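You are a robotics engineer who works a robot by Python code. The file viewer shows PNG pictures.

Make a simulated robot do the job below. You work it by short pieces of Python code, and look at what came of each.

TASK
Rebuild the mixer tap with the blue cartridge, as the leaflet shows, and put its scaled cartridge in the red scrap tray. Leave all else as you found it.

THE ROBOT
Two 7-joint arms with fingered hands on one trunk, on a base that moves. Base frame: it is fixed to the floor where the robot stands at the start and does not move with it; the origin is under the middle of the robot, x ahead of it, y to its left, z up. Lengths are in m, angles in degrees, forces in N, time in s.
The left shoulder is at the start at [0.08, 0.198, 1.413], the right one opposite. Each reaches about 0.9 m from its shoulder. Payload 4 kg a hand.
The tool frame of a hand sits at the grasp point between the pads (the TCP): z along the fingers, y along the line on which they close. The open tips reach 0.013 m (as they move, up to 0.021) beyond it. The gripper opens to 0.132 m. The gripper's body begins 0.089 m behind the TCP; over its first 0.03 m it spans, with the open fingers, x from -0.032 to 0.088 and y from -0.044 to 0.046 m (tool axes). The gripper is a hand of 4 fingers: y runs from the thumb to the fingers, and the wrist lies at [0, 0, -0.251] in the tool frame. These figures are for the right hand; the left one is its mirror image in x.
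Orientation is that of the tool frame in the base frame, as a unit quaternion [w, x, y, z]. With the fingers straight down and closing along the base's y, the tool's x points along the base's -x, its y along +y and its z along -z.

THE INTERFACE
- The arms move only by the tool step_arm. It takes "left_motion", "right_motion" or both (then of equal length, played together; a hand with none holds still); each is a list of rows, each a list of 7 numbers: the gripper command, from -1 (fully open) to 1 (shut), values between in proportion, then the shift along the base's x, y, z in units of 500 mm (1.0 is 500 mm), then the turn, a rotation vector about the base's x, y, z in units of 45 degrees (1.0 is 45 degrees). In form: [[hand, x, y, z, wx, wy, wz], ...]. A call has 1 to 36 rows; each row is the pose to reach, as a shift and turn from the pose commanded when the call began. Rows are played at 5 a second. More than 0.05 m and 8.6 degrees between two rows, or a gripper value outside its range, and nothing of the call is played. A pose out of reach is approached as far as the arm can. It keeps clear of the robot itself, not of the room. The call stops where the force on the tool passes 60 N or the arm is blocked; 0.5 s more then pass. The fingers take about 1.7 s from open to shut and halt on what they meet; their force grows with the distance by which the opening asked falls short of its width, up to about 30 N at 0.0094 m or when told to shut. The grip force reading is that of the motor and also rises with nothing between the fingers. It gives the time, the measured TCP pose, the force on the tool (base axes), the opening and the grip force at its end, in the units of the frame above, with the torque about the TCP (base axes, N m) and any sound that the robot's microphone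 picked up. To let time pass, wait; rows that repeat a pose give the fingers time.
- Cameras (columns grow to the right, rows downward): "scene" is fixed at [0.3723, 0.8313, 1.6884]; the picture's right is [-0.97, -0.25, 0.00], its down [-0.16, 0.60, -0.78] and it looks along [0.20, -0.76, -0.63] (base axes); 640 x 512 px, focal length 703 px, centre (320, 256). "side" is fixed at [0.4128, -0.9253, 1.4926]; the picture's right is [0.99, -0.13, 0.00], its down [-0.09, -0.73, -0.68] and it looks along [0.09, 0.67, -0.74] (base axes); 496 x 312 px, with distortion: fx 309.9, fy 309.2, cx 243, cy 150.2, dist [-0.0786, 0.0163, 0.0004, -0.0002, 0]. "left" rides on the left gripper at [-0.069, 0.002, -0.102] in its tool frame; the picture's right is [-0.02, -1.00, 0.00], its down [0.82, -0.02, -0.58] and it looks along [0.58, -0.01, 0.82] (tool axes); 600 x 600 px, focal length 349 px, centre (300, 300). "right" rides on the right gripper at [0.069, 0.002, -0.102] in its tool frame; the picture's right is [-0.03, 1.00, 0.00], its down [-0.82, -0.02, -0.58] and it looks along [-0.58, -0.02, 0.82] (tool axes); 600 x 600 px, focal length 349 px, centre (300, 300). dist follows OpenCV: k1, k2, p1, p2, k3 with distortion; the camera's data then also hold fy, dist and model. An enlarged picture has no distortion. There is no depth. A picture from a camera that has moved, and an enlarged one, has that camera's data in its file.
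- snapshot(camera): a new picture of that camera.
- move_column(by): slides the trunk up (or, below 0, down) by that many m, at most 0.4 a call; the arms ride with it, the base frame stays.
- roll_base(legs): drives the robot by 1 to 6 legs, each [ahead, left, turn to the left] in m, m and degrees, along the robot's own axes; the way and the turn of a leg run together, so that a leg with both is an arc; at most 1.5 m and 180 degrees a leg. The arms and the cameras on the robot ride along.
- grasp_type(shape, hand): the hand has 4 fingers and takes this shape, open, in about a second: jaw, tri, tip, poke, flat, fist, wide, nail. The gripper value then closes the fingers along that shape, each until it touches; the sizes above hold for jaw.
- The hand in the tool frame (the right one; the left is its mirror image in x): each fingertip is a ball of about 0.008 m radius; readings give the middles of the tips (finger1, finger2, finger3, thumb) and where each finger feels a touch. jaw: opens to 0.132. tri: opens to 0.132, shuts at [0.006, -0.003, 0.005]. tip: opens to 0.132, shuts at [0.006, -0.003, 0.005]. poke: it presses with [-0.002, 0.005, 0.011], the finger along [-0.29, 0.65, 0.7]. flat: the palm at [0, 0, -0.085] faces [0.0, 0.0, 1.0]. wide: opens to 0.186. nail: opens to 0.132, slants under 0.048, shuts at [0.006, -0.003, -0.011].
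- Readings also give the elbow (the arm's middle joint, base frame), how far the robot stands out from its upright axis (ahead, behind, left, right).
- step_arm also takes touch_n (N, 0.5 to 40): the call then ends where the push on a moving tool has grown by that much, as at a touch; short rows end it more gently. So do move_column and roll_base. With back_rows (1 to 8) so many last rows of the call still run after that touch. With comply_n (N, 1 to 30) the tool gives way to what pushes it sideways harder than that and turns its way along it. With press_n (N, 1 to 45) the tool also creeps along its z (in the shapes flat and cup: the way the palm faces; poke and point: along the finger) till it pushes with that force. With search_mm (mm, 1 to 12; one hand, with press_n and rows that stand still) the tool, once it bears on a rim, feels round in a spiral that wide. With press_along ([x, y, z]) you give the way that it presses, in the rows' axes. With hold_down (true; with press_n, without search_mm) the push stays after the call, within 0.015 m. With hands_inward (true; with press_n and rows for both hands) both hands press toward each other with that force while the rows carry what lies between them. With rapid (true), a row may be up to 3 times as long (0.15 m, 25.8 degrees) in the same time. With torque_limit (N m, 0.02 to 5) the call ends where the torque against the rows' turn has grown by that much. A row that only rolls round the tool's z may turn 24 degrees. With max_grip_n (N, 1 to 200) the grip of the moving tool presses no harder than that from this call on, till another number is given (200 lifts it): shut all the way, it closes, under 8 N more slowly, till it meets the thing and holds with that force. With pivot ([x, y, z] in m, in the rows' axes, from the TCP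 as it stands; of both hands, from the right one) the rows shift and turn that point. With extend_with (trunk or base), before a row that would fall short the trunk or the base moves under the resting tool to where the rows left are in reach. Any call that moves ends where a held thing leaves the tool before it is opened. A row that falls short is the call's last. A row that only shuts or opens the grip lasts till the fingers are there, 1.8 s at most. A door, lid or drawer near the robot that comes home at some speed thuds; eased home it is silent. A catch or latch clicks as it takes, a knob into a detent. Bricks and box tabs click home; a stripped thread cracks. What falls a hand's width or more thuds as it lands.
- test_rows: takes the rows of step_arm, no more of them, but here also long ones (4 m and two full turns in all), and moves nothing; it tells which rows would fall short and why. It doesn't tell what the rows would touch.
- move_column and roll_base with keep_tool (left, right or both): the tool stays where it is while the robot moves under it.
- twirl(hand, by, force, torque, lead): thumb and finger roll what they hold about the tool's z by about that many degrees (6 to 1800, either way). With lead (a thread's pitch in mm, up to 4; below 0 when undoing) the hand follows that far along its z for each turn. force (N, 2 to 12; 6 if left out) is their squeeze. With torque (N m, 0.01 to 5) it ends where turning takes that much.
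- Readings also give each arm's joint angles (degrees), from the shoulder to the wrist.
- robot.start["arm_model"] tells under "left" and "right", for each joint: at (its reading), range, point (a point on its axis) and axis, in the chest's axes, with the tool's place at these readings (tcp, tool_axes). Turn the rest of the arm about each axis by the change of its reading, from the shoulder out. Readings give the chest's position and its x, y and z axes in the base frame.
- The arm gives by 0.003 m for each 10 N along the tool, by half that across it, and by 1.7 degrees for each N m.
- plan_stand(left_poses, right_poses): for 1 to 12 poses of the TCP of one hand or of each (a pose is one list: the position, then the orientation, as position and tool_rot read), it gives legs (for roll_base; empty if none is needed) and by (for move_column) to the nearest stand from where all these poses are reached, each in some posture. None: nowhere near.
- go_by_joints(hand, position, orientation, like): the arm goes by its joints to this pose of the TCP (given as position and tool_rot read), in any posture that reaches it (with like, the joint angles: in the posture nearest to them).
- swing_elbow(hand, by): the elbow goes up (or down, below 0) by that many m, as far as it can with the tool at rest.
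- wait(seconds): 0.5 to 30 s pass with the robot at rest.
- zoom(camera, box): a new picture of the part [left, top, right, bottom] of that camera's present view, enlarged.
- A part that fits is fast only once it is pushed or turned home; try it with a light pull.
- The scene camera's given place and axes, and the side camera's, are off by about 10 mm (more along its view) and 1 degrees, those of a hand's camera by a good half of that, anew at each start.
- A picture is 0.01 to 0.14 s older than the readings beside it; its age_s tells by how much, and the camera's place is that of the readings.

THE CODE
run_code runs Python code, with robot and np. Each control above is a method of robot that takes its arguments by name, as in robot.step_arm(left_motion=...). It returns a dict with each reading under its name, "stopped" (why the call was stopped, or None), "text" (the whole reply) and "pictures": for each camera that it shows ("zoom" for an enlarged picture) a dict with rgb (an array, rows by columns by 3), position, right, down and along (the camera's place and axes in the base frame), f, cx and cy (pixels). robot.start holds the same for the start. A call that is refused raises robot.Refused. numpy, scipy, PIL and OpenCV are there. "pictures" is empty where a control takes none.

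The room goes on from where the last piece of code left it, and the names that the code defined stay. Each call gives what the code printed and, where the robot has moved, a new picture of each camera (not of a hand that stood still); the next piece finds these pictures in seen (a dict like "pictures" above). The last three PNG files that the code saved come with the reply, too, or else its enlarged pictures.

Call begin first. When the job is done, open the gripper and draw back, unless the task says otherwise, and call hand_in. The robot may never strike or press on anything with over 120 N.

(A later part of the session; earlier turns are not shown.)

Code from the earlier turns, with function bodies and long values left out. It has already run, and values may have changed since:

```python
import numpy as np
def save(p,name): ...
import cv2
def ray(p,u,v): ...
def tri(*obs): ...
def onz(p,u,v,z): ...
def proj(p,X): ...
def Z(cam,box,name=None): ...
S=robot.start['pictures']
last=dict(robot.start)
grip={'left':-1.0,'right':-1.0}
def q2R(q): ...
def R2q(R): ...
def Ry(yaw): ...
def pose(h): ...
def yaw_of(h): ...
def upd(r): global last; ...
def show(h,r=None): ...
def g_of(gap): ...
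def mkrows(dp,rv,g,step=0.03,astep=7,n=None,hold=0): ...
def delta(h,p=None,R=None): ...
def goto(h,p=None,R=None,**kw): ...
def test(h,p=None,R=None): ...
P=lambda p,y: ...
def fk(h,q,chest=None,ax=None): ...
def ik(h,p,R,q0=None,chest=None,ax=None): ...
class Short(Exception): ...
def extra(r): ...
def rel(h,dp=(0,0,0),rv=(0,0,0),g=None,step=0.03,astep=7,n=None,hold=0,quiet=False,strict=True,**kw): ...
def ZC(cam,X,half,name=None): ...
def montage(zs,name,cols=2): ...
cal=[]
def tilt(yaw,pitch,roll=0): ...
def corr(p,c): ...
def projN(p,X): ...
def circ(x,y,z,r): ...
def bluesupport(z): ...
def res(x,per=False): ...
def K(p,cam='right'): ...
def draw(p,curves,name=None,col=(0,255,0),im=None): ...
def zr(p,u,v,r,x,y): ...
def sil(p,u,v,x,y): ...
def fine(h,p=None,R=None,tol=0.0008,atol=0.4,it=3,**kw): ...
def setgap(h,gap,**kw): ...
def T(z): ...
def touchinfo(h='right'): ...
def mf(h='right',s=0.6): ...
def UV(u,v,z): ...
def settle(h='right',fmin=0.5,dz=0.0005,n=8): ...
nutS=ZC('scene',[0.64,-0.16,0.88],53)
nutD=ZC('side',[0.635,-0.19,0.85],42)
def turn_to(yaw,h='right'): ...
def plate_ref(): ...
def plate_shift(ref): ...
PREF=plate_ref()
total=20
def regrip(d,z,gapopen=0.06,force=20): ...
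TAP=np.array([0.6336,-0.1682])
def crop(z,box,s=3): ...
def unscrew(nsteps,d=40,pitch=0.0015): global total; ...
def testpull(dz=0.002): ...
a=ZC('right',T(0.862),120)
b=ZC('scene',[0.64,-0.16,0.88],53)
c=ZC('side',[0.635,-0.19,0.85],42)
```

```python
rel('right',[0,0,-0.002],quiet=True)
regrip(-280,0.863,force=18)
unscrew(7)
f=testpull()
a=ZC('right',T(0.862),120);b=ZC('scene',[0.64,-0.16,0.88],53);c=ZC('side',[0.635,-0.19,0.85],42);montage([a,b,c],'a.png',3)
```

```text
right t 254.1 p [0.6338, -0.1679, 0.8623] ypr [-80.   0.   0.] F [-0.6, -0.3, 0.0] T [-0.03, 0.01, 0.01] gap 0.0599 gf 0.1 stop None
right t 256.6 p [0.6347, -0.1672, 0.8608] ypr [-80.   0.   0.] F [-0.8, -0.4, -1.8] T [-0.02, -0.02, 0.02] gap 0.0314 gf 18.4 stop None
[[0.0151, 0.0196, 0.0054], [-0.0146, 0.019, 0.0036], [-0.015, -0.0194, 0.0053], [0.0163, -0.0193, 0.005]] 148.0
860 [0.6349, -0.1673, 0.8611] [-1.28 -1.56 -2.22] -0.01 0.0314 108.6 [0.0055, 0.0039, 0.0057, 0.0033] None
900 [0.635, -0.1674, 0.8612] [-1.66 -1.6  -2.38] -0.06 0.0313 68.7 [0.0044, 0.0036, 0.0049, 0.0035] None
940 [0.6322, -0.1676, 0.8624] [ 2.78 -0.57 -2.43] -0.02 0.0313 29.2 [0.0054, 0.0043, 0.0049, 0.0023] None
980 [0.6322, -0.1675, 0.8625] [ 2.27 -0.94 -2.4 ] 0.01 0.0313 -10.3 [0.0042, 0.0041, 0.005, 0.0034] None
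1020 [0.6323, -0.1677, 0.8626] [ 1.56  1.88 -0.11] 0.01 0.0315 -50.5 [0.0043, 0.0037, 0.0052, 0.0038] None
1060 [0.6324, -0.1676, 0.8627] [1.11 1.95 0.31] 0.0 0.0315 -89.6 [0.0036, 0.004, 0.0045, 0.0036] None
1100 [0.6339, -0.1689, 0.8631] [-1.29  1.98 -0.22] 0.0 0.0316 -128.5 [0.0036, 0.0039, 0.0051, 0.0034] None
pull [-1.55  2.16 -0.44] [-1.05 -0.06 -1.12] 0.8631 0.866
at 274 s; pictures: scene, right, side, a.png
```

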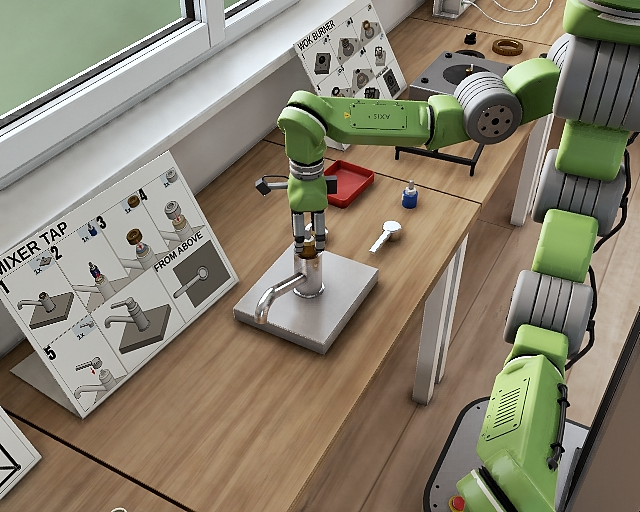

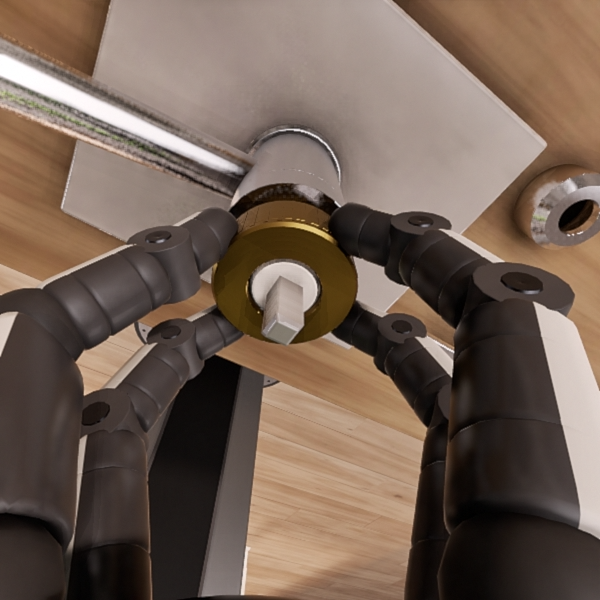

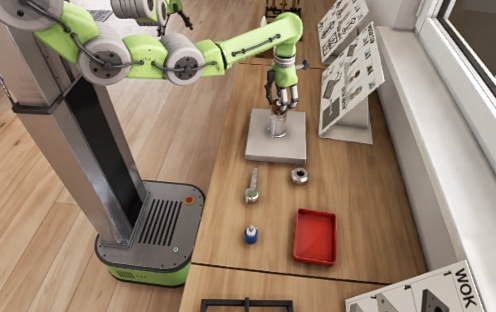

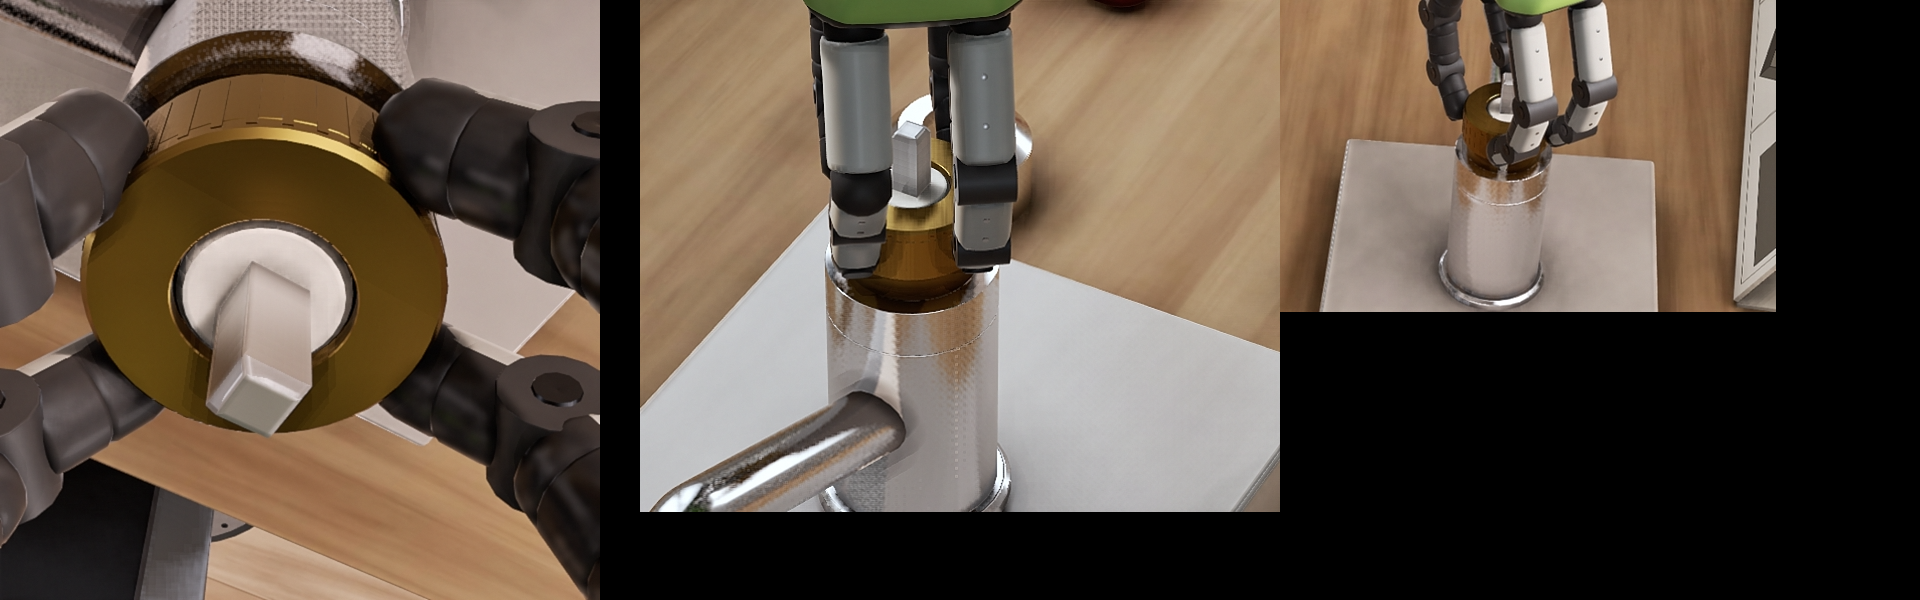

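```python
nutFree=pose('right')
for i in range(3):
    rel('right',[0,0,0.005],step=0.002,quiet=True);print(mf(),last['right_position'])
rel('right',[0,0,0.05],step=0.008);print(mf())
rel('right',rv=[0,0,-124],astep=12)
oldS=ZC('scene',[0.64,-0.16,0.88],53);oldD=ZC('side',[0.635,-0.19,0.85],42);nutHeld=ZC('right',pose('right')[0],150)
montage([crop(oldS,[170,110,380,330]),crop(oldD,[165,65,290,195],5),nutHeld],'a.png',3)
```

```text
[-0.3   0.34 -0.87] [0.634, -0.167, 0.8706]
[ 0.1   0.05 -0.78] [0.6336, -0.1688, 0.8747]
[ 0.    0.18 -0.72] [0.6348, -0.1688, 0.8789]
right t 281.8 p [0.6343, -0.1685, 0.9287] ypr [-160.4   -0.2    0.2] F [-0.6, -0.2, -0.6] T [0.03, -0.05, 0.0] gap 0.0313 gf 17.6 stop None
[ 0.12 -0.27 -0.82]
right t 285.1 p [0.6329, -0.1687, 0.9307] ypr [76.2  0.1  0.2] F [-0.2, -0.2, 0.2] T [0.01, 0.02, 0.03] gap 0.0314 gf 17.7 stop None
at 285 s; pictures: scene, right, side, a.png
```

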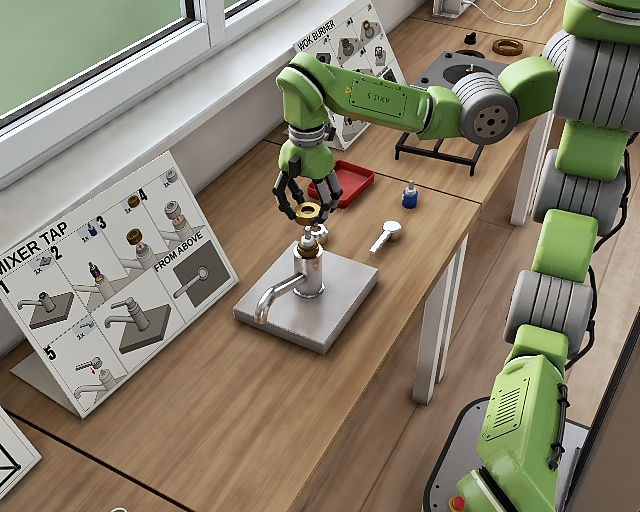

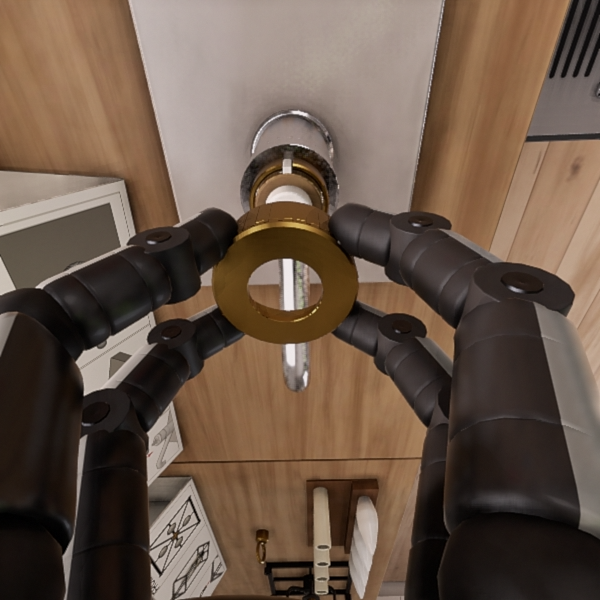

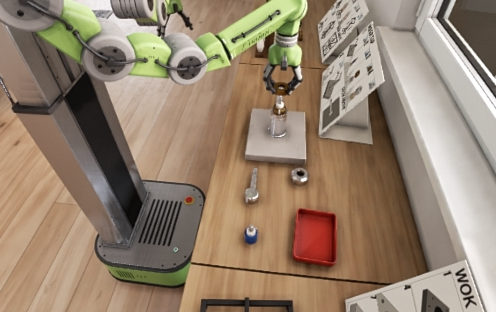

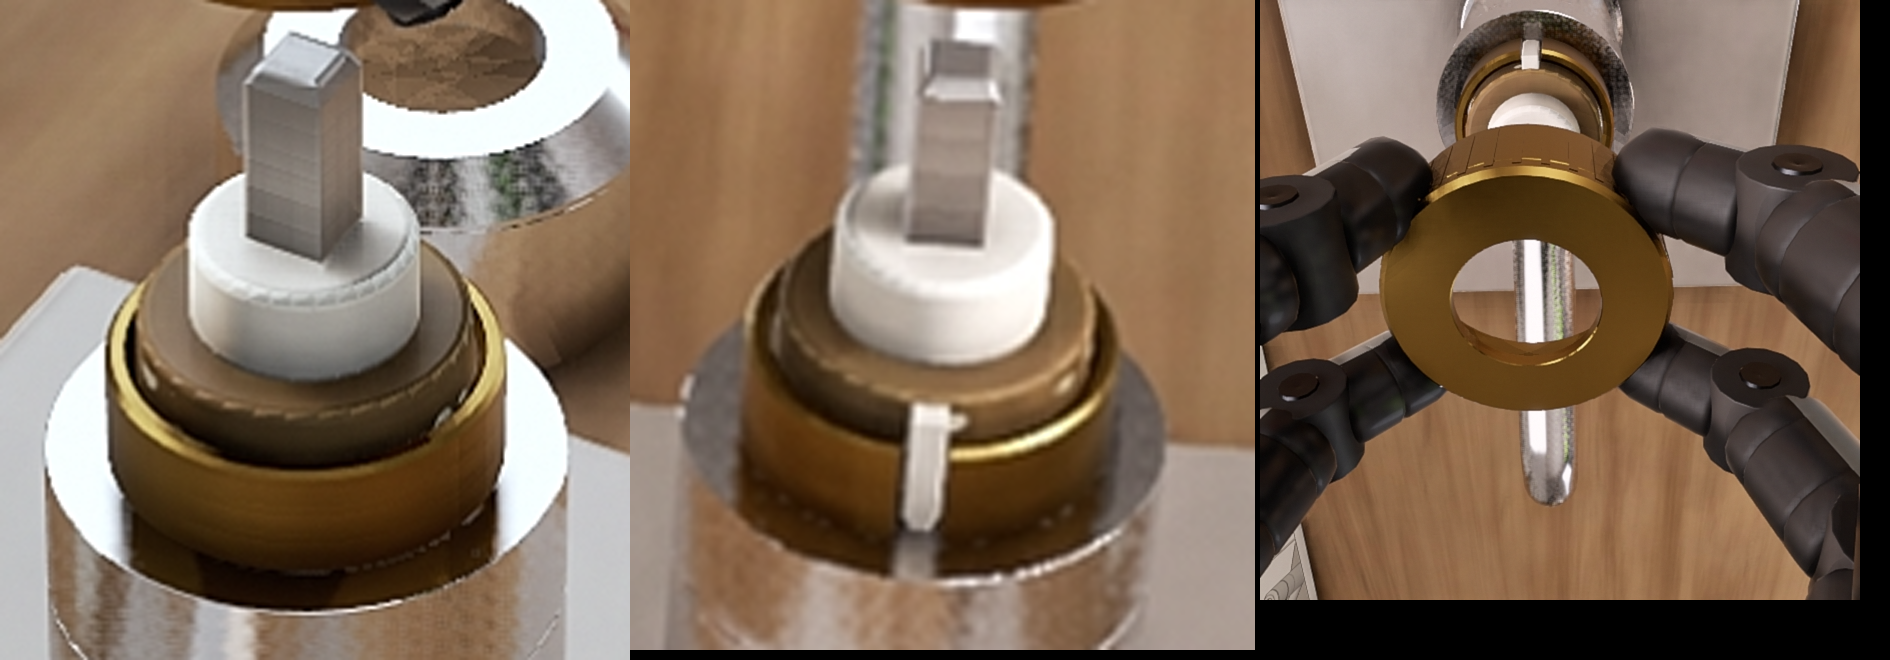

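```python
def toUV(X):
    a=np.radians(-14);return np.array([X[0]*np.cos(a)+X[1]*np.sin(a),-X[0]*np.sin(a)+X[1]*np.cos(a),X[2]])
pf=K(cal[-1]['full']);ps=K(S['right'])
trc=[tri((pf,*a),(ps,*b)) for a,b in (((440,394),(218,368)),((409,473),(208,419)),((235,469),(114,403)),((228,390),(118,352)))]
for t in trc: print(t,toUV(t[0]))
NV=UV(0.668,-0.262,0)
goto('right',[NV[0],NV[1],0.92],step=0.025)
fine('right',[NV[0],NV[1],0.77],Ry(76),step=0.025)
```

```text
(array([ 0.6216, -0.4816,  0.737 ]), [0.0085, 0.0085]) [ 0.7197 -0.3169  0.737 ]
(array([ 0.7295, -0.5139,  0.7396]), [0.0012, 0.0012]) [ 0.8321 -0.3221  0.7396]
(array([ 0.6756, -0.6526,  0.7445]), [0.0006, 0.0006]) [ 0.8135 -0.4698  0.7445]
(array([ 0.5608, -0.6058,  0.7575]), [0.0063, 0.0063]) [ 0.6907 -0.4522  0.7575]
right t 288.0 p [0.5861, -0.4143, 0.9205] ypr [75.9 -0.1  0.3] F [0.7, 0.9, -0.5] T [0.02, 0.01, 0.01] gap 0.0313 gf 18.3 stop None
right t 290.2 p [0.5854, -0.4156, 0.7699] ypr [75.9 -0.2 -0.1] F [0.0, -0.1, -1.5] T [0.05, -0.03, 0.01] gap 0.0313 gf 18.6 stop None
at 290 s; pictures: scene, right, side
```

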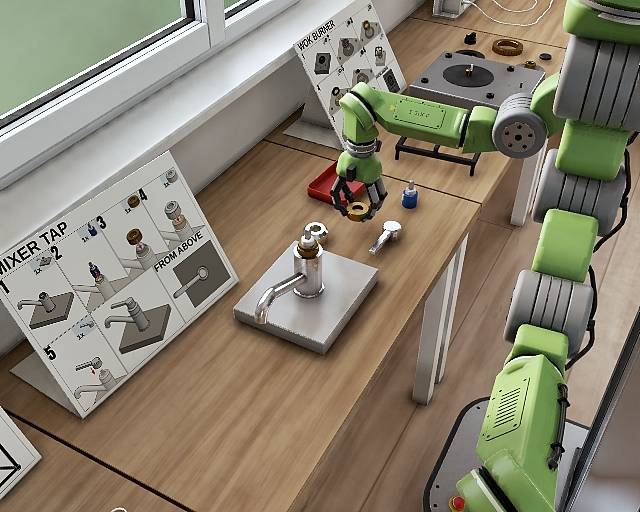

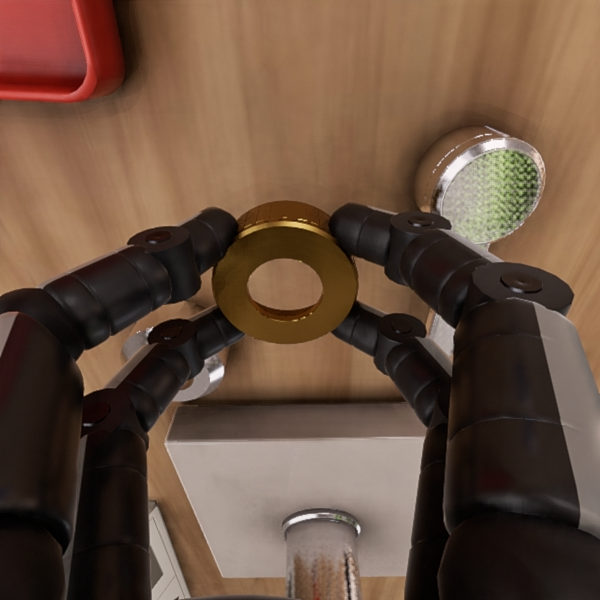

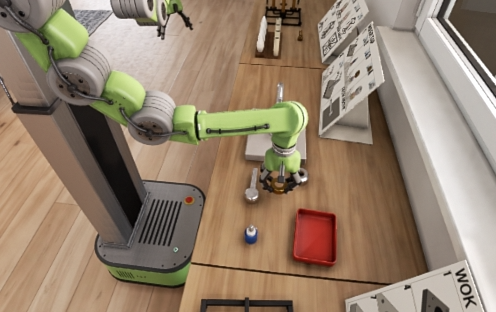

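```python
NV=UV(0.68,-0.262,0)
fine('right',[NV[0],NV[1],0.742],Ry(76),step=0.012)
r=rel('right',[0,0,-0.02],step=0.001,touch_n=2.5)
ok=settle(fmin=0.2);print(last['right_touch'])
if ok:
    nutPut=pose('right')
    rel('right',g=g_of(0.043),hold=2); rel('right',g=g_of(0.054),hold=2)
    nutRef=ZC('right',pose('right')[0],150);c=ZC('scene',[NV[0]+0.01,NV[1]+0.02,0.75],53);montage([nutRef,c],'a.png')
```

```text
right t 294.2 p [0.5964, -0.4205, 0.7442] ypr [76.4 -0.3 -0.1] F [0.1, -0.2, -0.9] T [0.01, -0.01, 0.01] gap 0.0313 gf 18.4 stop None
right t 298.5 p [0.5973, -0.4192, 0.7259] ypr [76.4 -0.3 -0.1] F [0.3, 0.6, -0.6] T [0.03, 0.0, 0.01] gap 0.0314 gf 17.8 stop stopped in row 19 (right hand): the force on the tool changed by as much as was asked; the commanded pose now lies on the row's line, as far along as the tool got
  z 0.726 [-0.17 -0.03 -0.98]
  z 0.7258 [0.31 0.5  0.98]
[[0.0149, 0.0187, 0.0037], [-0.0156, 0.0186, 0.0046], [-0.0149, -0.0187, 0.0049], [0.016, -0.0177, 0.0026]]
right t 302.2 p [0.5955, -0.4188, 0.7259] ypr [76.4 -0.3 -0.1] F [-0.1, 0.0, -0.4] T [0.01, 0.03, -0.01] gap 0.0432 gf 0.2 stop None
right t 303.4 p [0.5955, -0.4188, 0.726] ypr [76.4 -0.3 -0.1] F [-0.5, 0.5, -0.5] T [-0.02, -0.02, -0.01] gap 0.0525 gf 0.0 stop None
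at 303 s; pictures: scene, right, side, a.png
```

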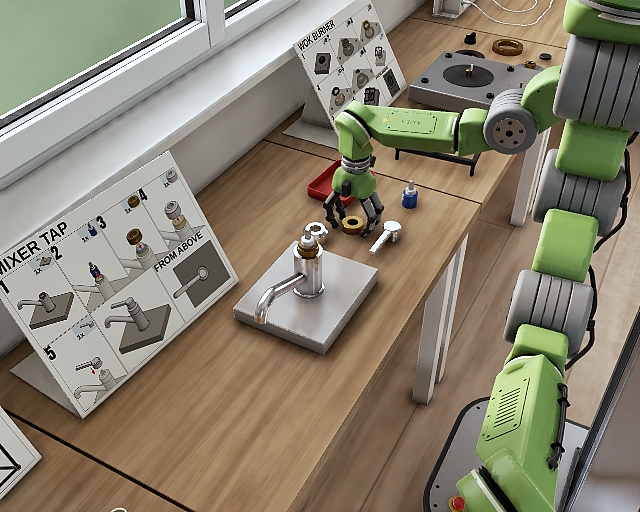

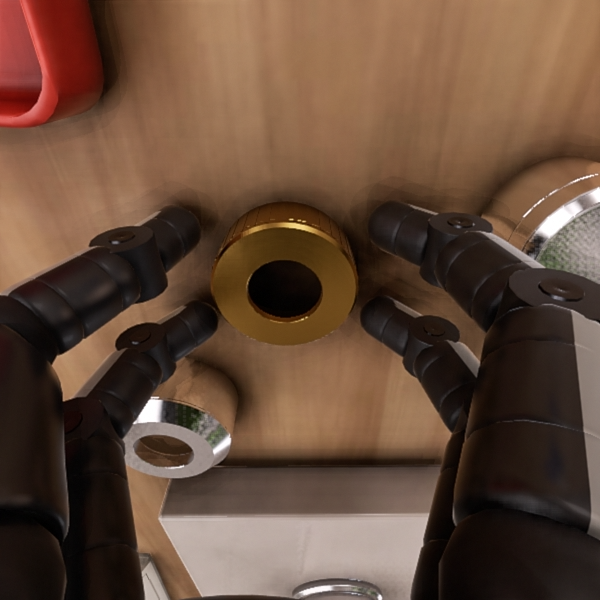

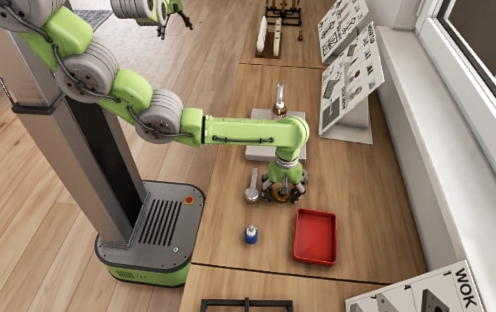

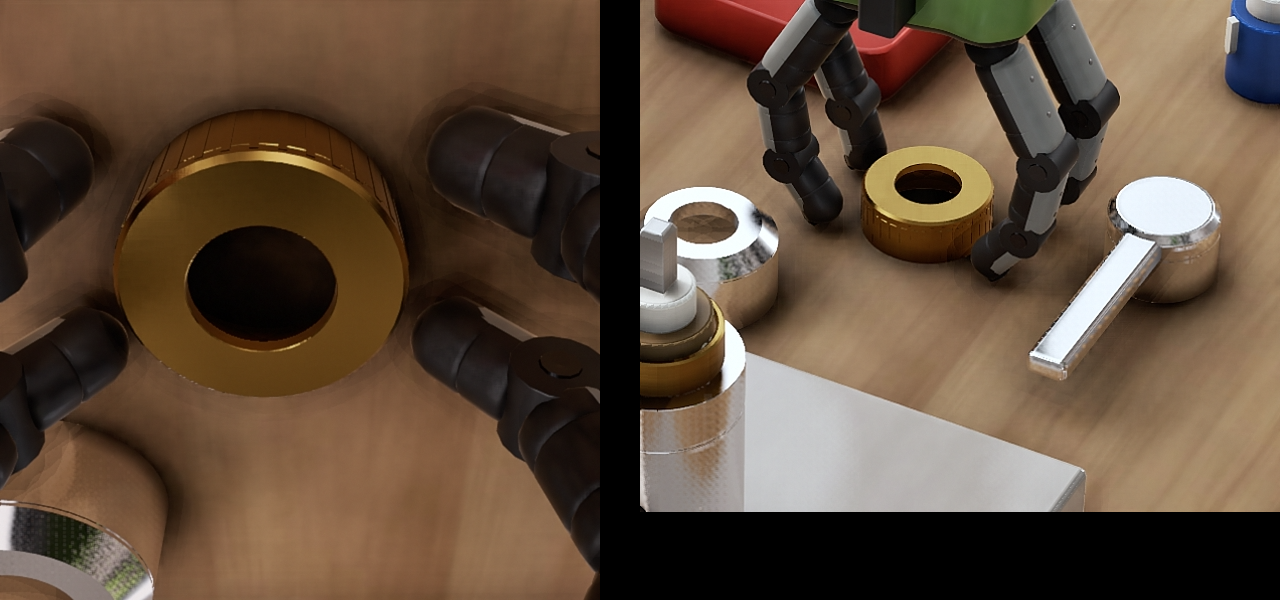

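```python
rel('right',[0,0,0.05],step=0.012); goto('right',[NV[0],NV[1],0.90])
ims=[]
for shape in ('tri','tip'):
    r=upd(robot.grasp_type(shape=shape,hand='right'));grip['right']=-1;print(shape,last['right_fingertips'],extra(r))
    for gap in (0.05,0.024,0.009):
        rel('right',g=g_of(gap),hold=2,quiet=True);print(gap,last['right_finger_gap'],last['right_fingertips'])
        if gap==0.024:
            ims+= [robot.snapshot(camera='right')['pictures']['right'],ZC('scene',pose('right')[0]+[0,0.02,0.04],64)]
montage(ims,'a.png')
```

```text
right t 304.9 p [0.5948, -0.4193, 0.7749] ypr [76.4 -0.3 -0.2] F [-0.3, 0.0, -0.3] T [0.01, 0.0, -0.01] gap 0.0525 gf 0.1 stop None
right t 306.4 p [0.5973, -0.4175, 0.9005] ypr [76.4 -0.1 -0.2] F [1.3, 0.3, -0.6] T [-0.01, 0.01, 0.02] gap 0.0526 gf 0.1 stop None
tri [[0.0175, 0.0727, 0.0055], [-0.0177, 0.0731, 0.005], [-0.0184, -0.074, 0.0053], [0.0183, -0.0738, 0.0065]] []
0.05 0.0495 [[0.0184, 0.0328, 0.0049], [-0.0177, 0.0319, 0.0055], [-0.0182, -0.0325, 0.0055], [0.0184, -0.0334, 0.005]]
0.024 0.0245 [[0.0184, 0.0211, 0.005], [-0.0178, 0.0189, 0.0045], [-0.018, -0.0188, 0.0053], [0.0184, -0.02, 0.0053]]
0.009 0.0068 [[0.0174, 0.0113, 0.0055], [-0.0185, 0.0117, 0.005], [-0.0176, -0.0105, 0.0049], [0.0185, -0.0118, 0.0062]]
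tip [[0.0186, 0.0724, 0.006], [-0.0179, 0.0728, 0.0061], [-0.0176, -0.0727, 0.0061], [0.0184, -0.0732, 0.0064]] []
0.05 0.0497 [[0.0182, 0.0324, 0.0051], [-0.0186, 0.0328, 0.0051], [-0.0176, -0.0316, 0.0047], [0.0184, -0.0331, 0.0058]]
0.024 0.0234 [[0.0183, 0.0198, 0.0055], [-0.0182, 0.0201, 0.0052], [-0.0187, -0.0197, 0.0052], [0.0186, -0.0201, 0.0051]]
0.009 0.0078 [[0.0178, 0.0101, 0.0046], [-0.018, 0.0102, 0.0046], [-0.0174, -0.0114, 0.0052], [0.0185, -0.0116, 0.0048]]
at 319 s; pictures: scene, right, side, a.png
```

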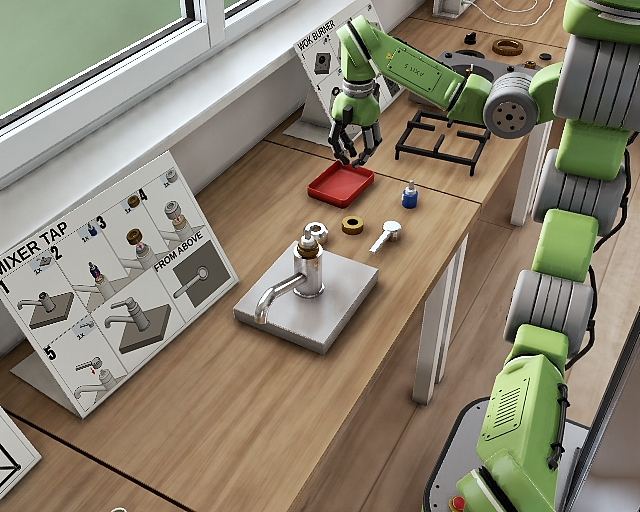

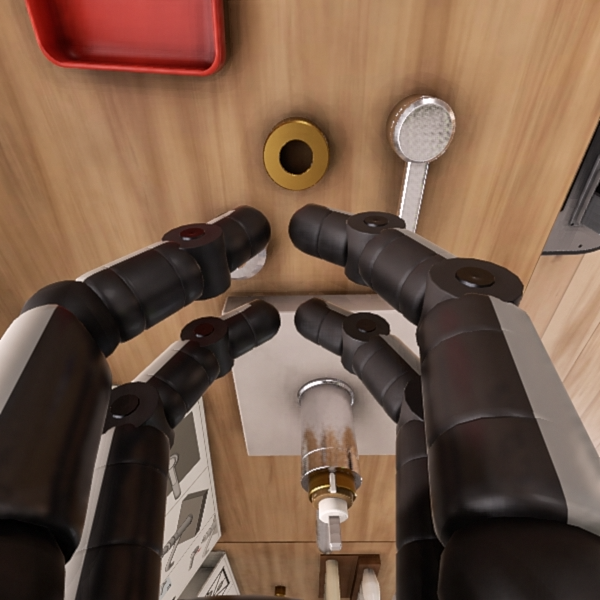

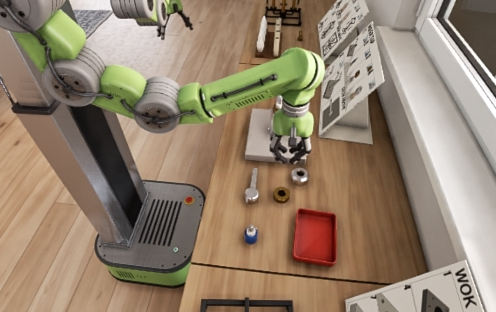

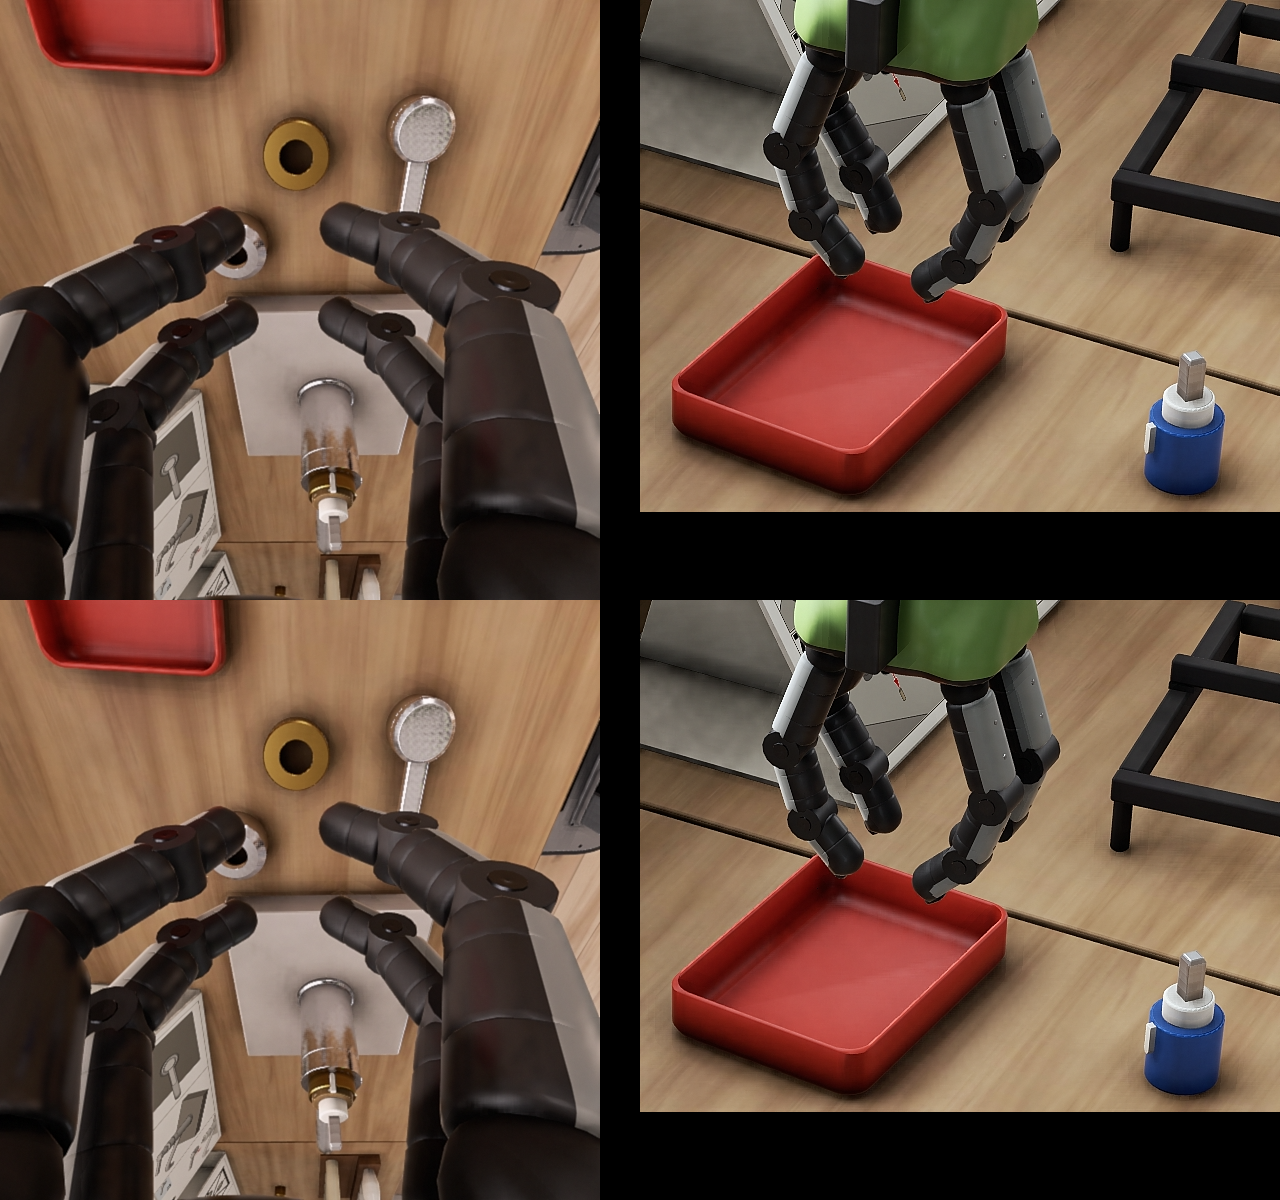

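```python
r=upd(robot.grasp_type(shape='jaw',hand='right'));grip['right']=-1
setgap('right',0.06)
goto('right',[NV[0],NV[1],0.93])
fine('right',[TAP[0]-0.02,TAP[1]-0.08,0.905],Ry(76)); o1=ZC('right',T(0.865),65)
goto('right',[TAP[0]-0.01,TAP[1]-0.04,0.93])
fine('right',T(0.92),Ry(76)); o2=ZC('right',T(0.865),75)
fine('right',T(0.875),Ry(76),step=0.015); o3=ZC('right',T(0.865),95)
x,y=TAP
cs=[circ(x,y,0.844,0.027),circ(x,y,0.8545,0.0205),circ(x,y,0.8615,0.0175),circ(x,y,0.871,0.012),np.array([[x,y,0.894]])]
montage([o1,o2,o3]+[draw(K(o),cs) for o in (o1,o2,o3)],'a.png',3)
```

```text
right t 321.8 p [0.5976, -0.4175, 0.9002] ypr [76.5 -0.2 -0.1] F [-0.1, -0.1, -0.7] T [-0.03, 0.0, 0.01] gap 0.0597 gf 0.0 stop None
right t 322.6 p [0.5956, -0.419, 0.9301] ypr [76.5 -0.2 -0.3] F [0.1, -0.7, 0.1] T [0.0, 0.0, 0.0] gap 0.0598 gf 0.0 stop None
right t 326.1 p [0.6131, -0.2495, 0.9044] ypr [76.4 -0.4 -0. ] F [-0.3, -0.4, -0.4] T [0.02, -0.01, 0.0] gap 0.0598 gf 0.0 stop None
right t 327.1 p [0.6236, -0.2089, 0.9311] ypr [76.4 -0.4 -0. ] F [-0.5, -0.6, 0.5] T [0.0, -0.01, 0.03] gap 0.0598 gf 0.1 stop None
right t 329.9 p [0.6337, -0.1688, 0.9209] ypr [76.4 -0.3  0. ] F [0.2, -0.3, -0.6] T [0.0, 0.02, -0.02] gap 0.0598 gf 0.1 stop None
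right t 332.8 p [0.6313, -0.1682, 0.8737] ypr [75.9 -0.3 -0.1] F [-0.6, 0.3, -0.5] T [0.0, 0.02, 0.0] gap 0.0598 gf 0.0 stop None
at 333 s; pictures: scene, right, side, a.png
```

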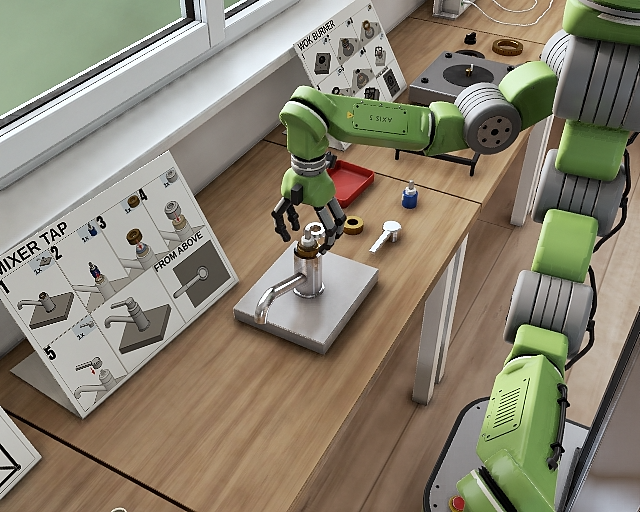

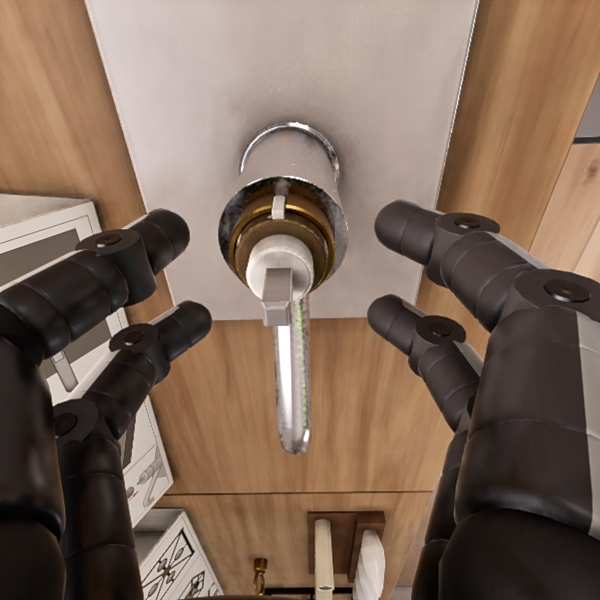

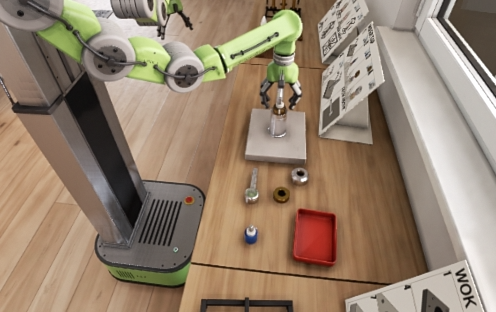

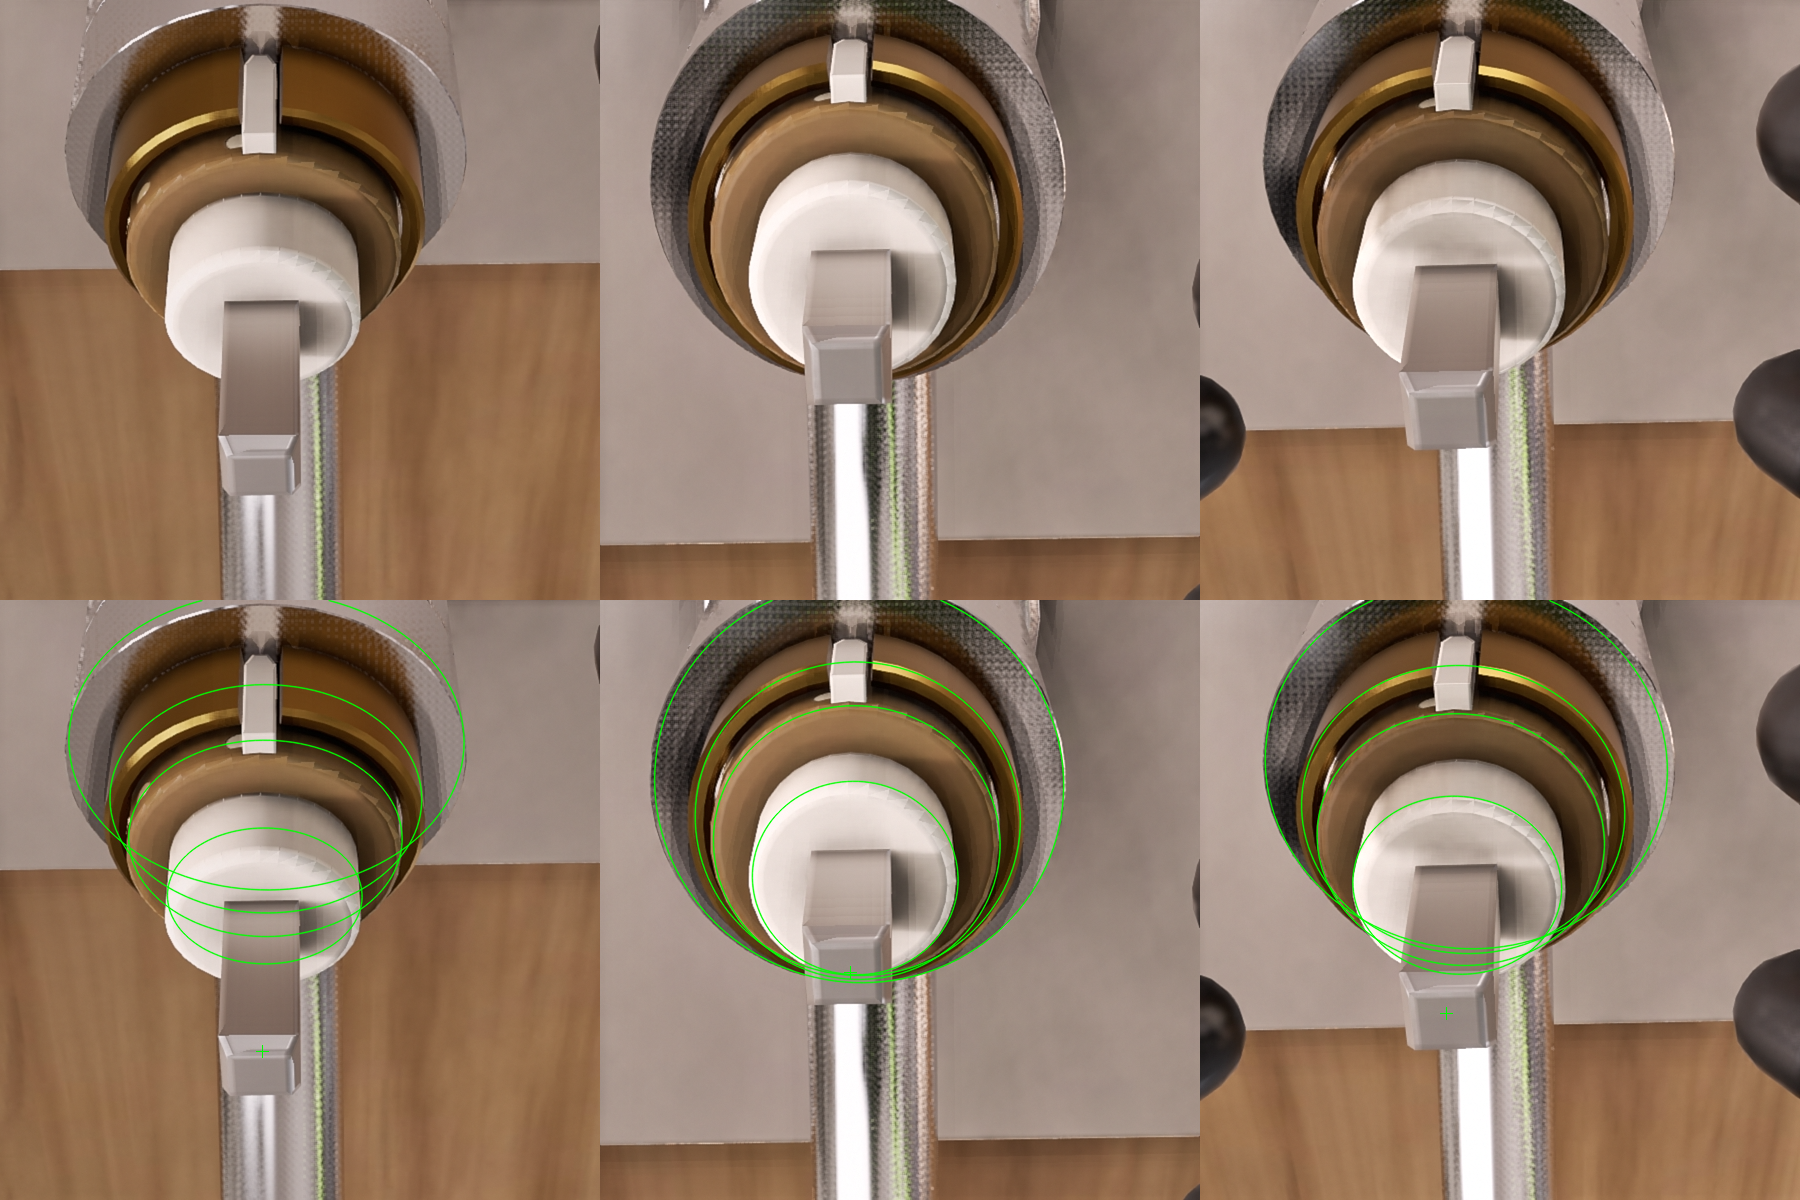

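```python
def fine(h,p=None,R=None,tol=0.0008,atol=0.45,it=7,gain=0.6,**kw):
    goto(h,p,R,quiet=True,hold=1,**kw)
    for i in range(it):
        dp,rv=delta(h,p,R)
        if np.linalg.norm(dp)<tol and np.linalg.norm(rv)<atol: break
        rel(h,dp*gain,rv*gain,quiet=True,hold=1)
    show(h)
R76=Ry(76)
goto('right',T(0.889),R76)
Pp=np.array(T(0.889))-R76.apply([0.018,0,0])
fine('right',Pp,R76)
setgap('right',0.022)
a=ZC('right',T(0.88),110);b=ZC('scene',[0.64,-0.16,0.90],53);c=ZC('side',[0.635,-0.19,0.87],42);montage([a,b,c],'a.png',3);print(Pp,last['right_fingertips'])
```

```text
right t 333.4 p [0.6344, -0.1655, 0.8899] ypr [76.4  0.3  0.2] F [0.7, -0.5, -0.9] T [0.01, 0.0, -0.01] gap 0.0598 gf 0.0 stop None
right t 337.7 p [0.6375, -0.1505, 0.8894] ypr [76.4 -0.1 -0.2] F [0.7, -0.4, 0.3] T [-0.01, 0.02, 0.0] gap 0.0598 gf 0.0 stop None
right t 339.3 p [0.6376, -0.1503, 0.8896] ypr [76.4 -0.1 -0.4] F [0.6, 0.0, 0.0] T [-0.01, -0.02, -0.05] gap 0.0208 gf 0.1 stop None
[ 0.638  -0.1507  0.889 ] [[0.0178, 0.0184, 0.0047], [-0.0188, 0.0189, 0.0046], [-0.0185, -0.0193, 0.005], [0.0182, -0.0191, 0.0044]]
at 339 s; pictures: scene, right, side, a.png
```

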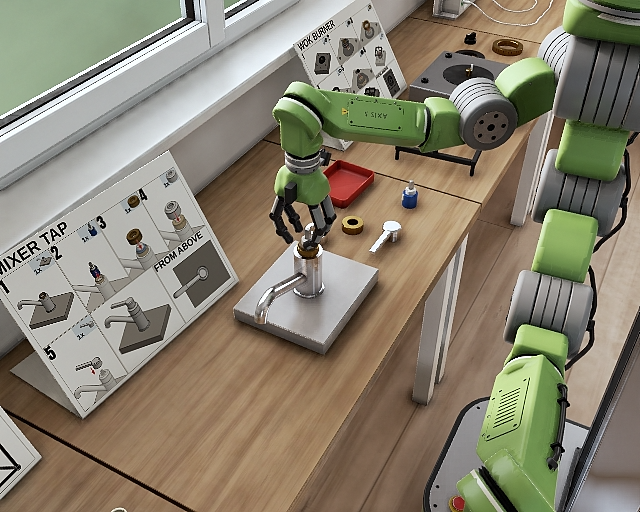

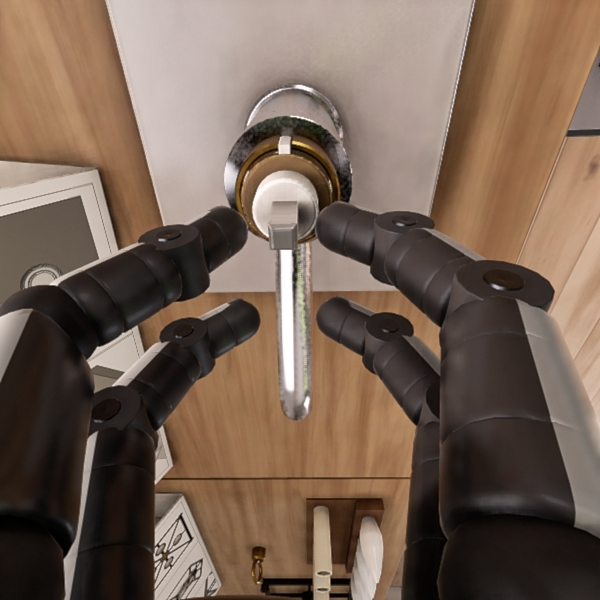

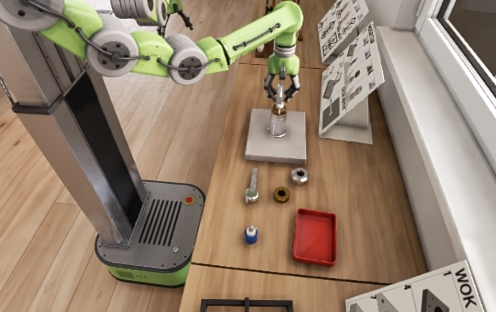

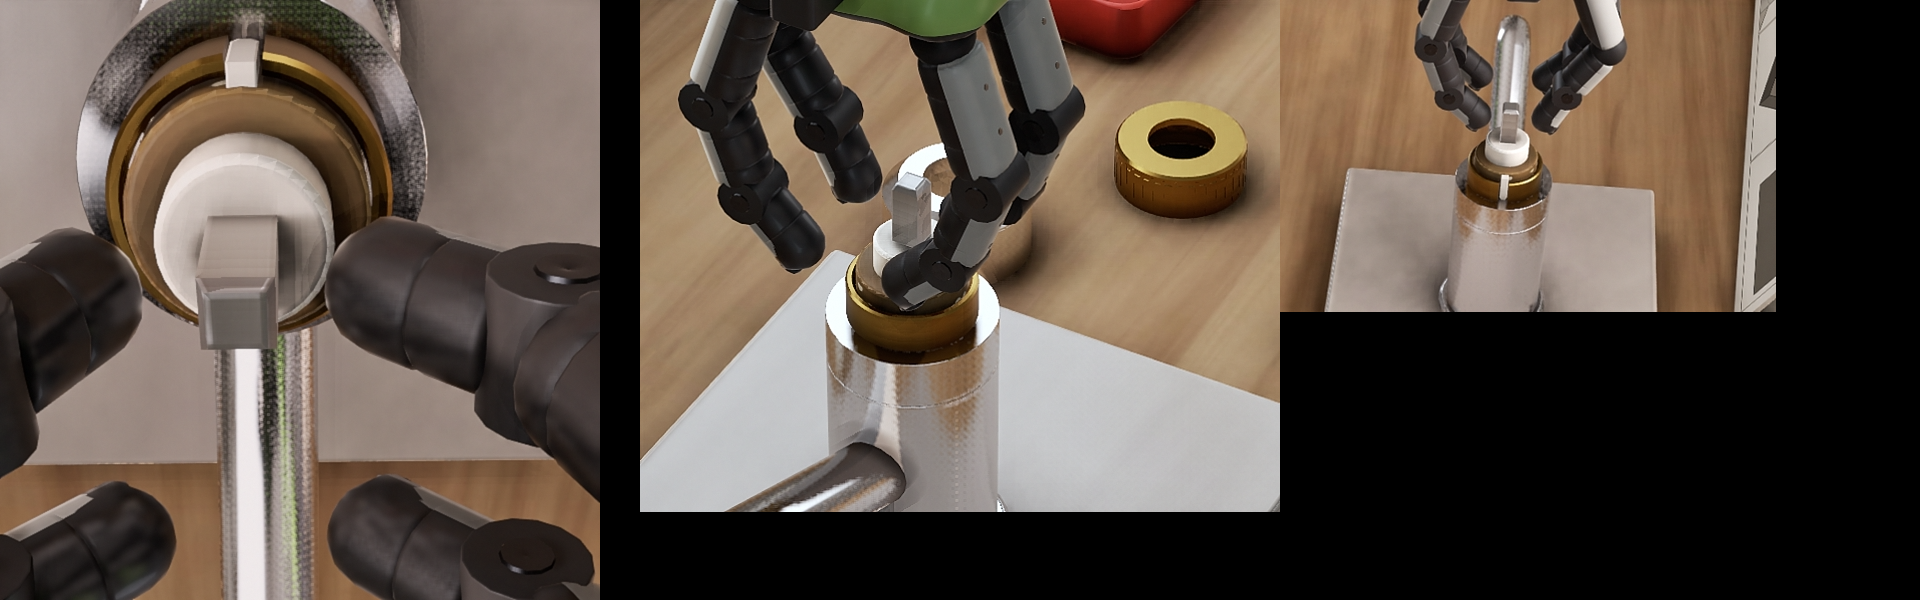

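```python
rel('right',g=1,hold=3,max_grip_n=18); print(last.get('right_touch'),last['right_fingertips'],mf()); oldP0=pose('right')
a=ZC('right',T(0.88),110)
for i in range(4):
    rel('right',[0,0,0.002],hold=1,quiet=True);f=mf();print(last['right_position'],f,last['right_finger_gap'],last.get('right_touch'))
    if f[2]<-12: break
a2=ZC('right',T(0.88),110);b=ZC('scene',[0.64,-0.16,0.90],53);c=ZC('side',[0.635,-0.19,0.87],42);montage([a,a2,b,c],'a.png',2)
```

```text
right t 341.0 p [0.6402, -0.1507, 0.8896] ypr [76.4 -0.2 -0.1] F [-0.5, -0.3, -0.4] T [0.03, 0.01, 0.02] gap 0.0006 gf 18.3 stop None
[[0.0175, 0.0054, 0.0059], None, None, [0.0184, -0.0039, 0.0055]] [[0.0176, 0.0104, 0.0056], [-0.018, 0.0057, 0.004], [-0.0183, -0.004, 0.0046], [0.0174, -0.0093, 0.0048]] [-0.6   0.29 -0.14]
[0.6385, -0.1505, 0.8901] [-0.3  -0.01 -0.26] 0.0004 [[0.0181, 0.0052, 0.0059], None, None, [0.0188, -0.0039, 0.0048]]
[0.6401, -0.1504, 0.8925] [-0.59  0.11 -0.81] 0.0004 [[0.0179, 0.0046, 0.0057], None, None, [0.0181, -0.0042, 0.0054]]
[0.6396, -0.1513, 0.8953] [-0.7   0.27 -0.72] 0.0004 [[0.0192, 0.0054, 0.0063], None, None, [0.0181, -0.0039, 0.0046]]
[0.6389, -0.1504, 0.8973] [-0.33  0.47 -0.54] 0.0004 [[0.0183, 0.0052, 0.0069], None, None, [0.0183, -0.0039, 0.0055]]
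at 346 s; pictures: scene, right, side, a.png
```

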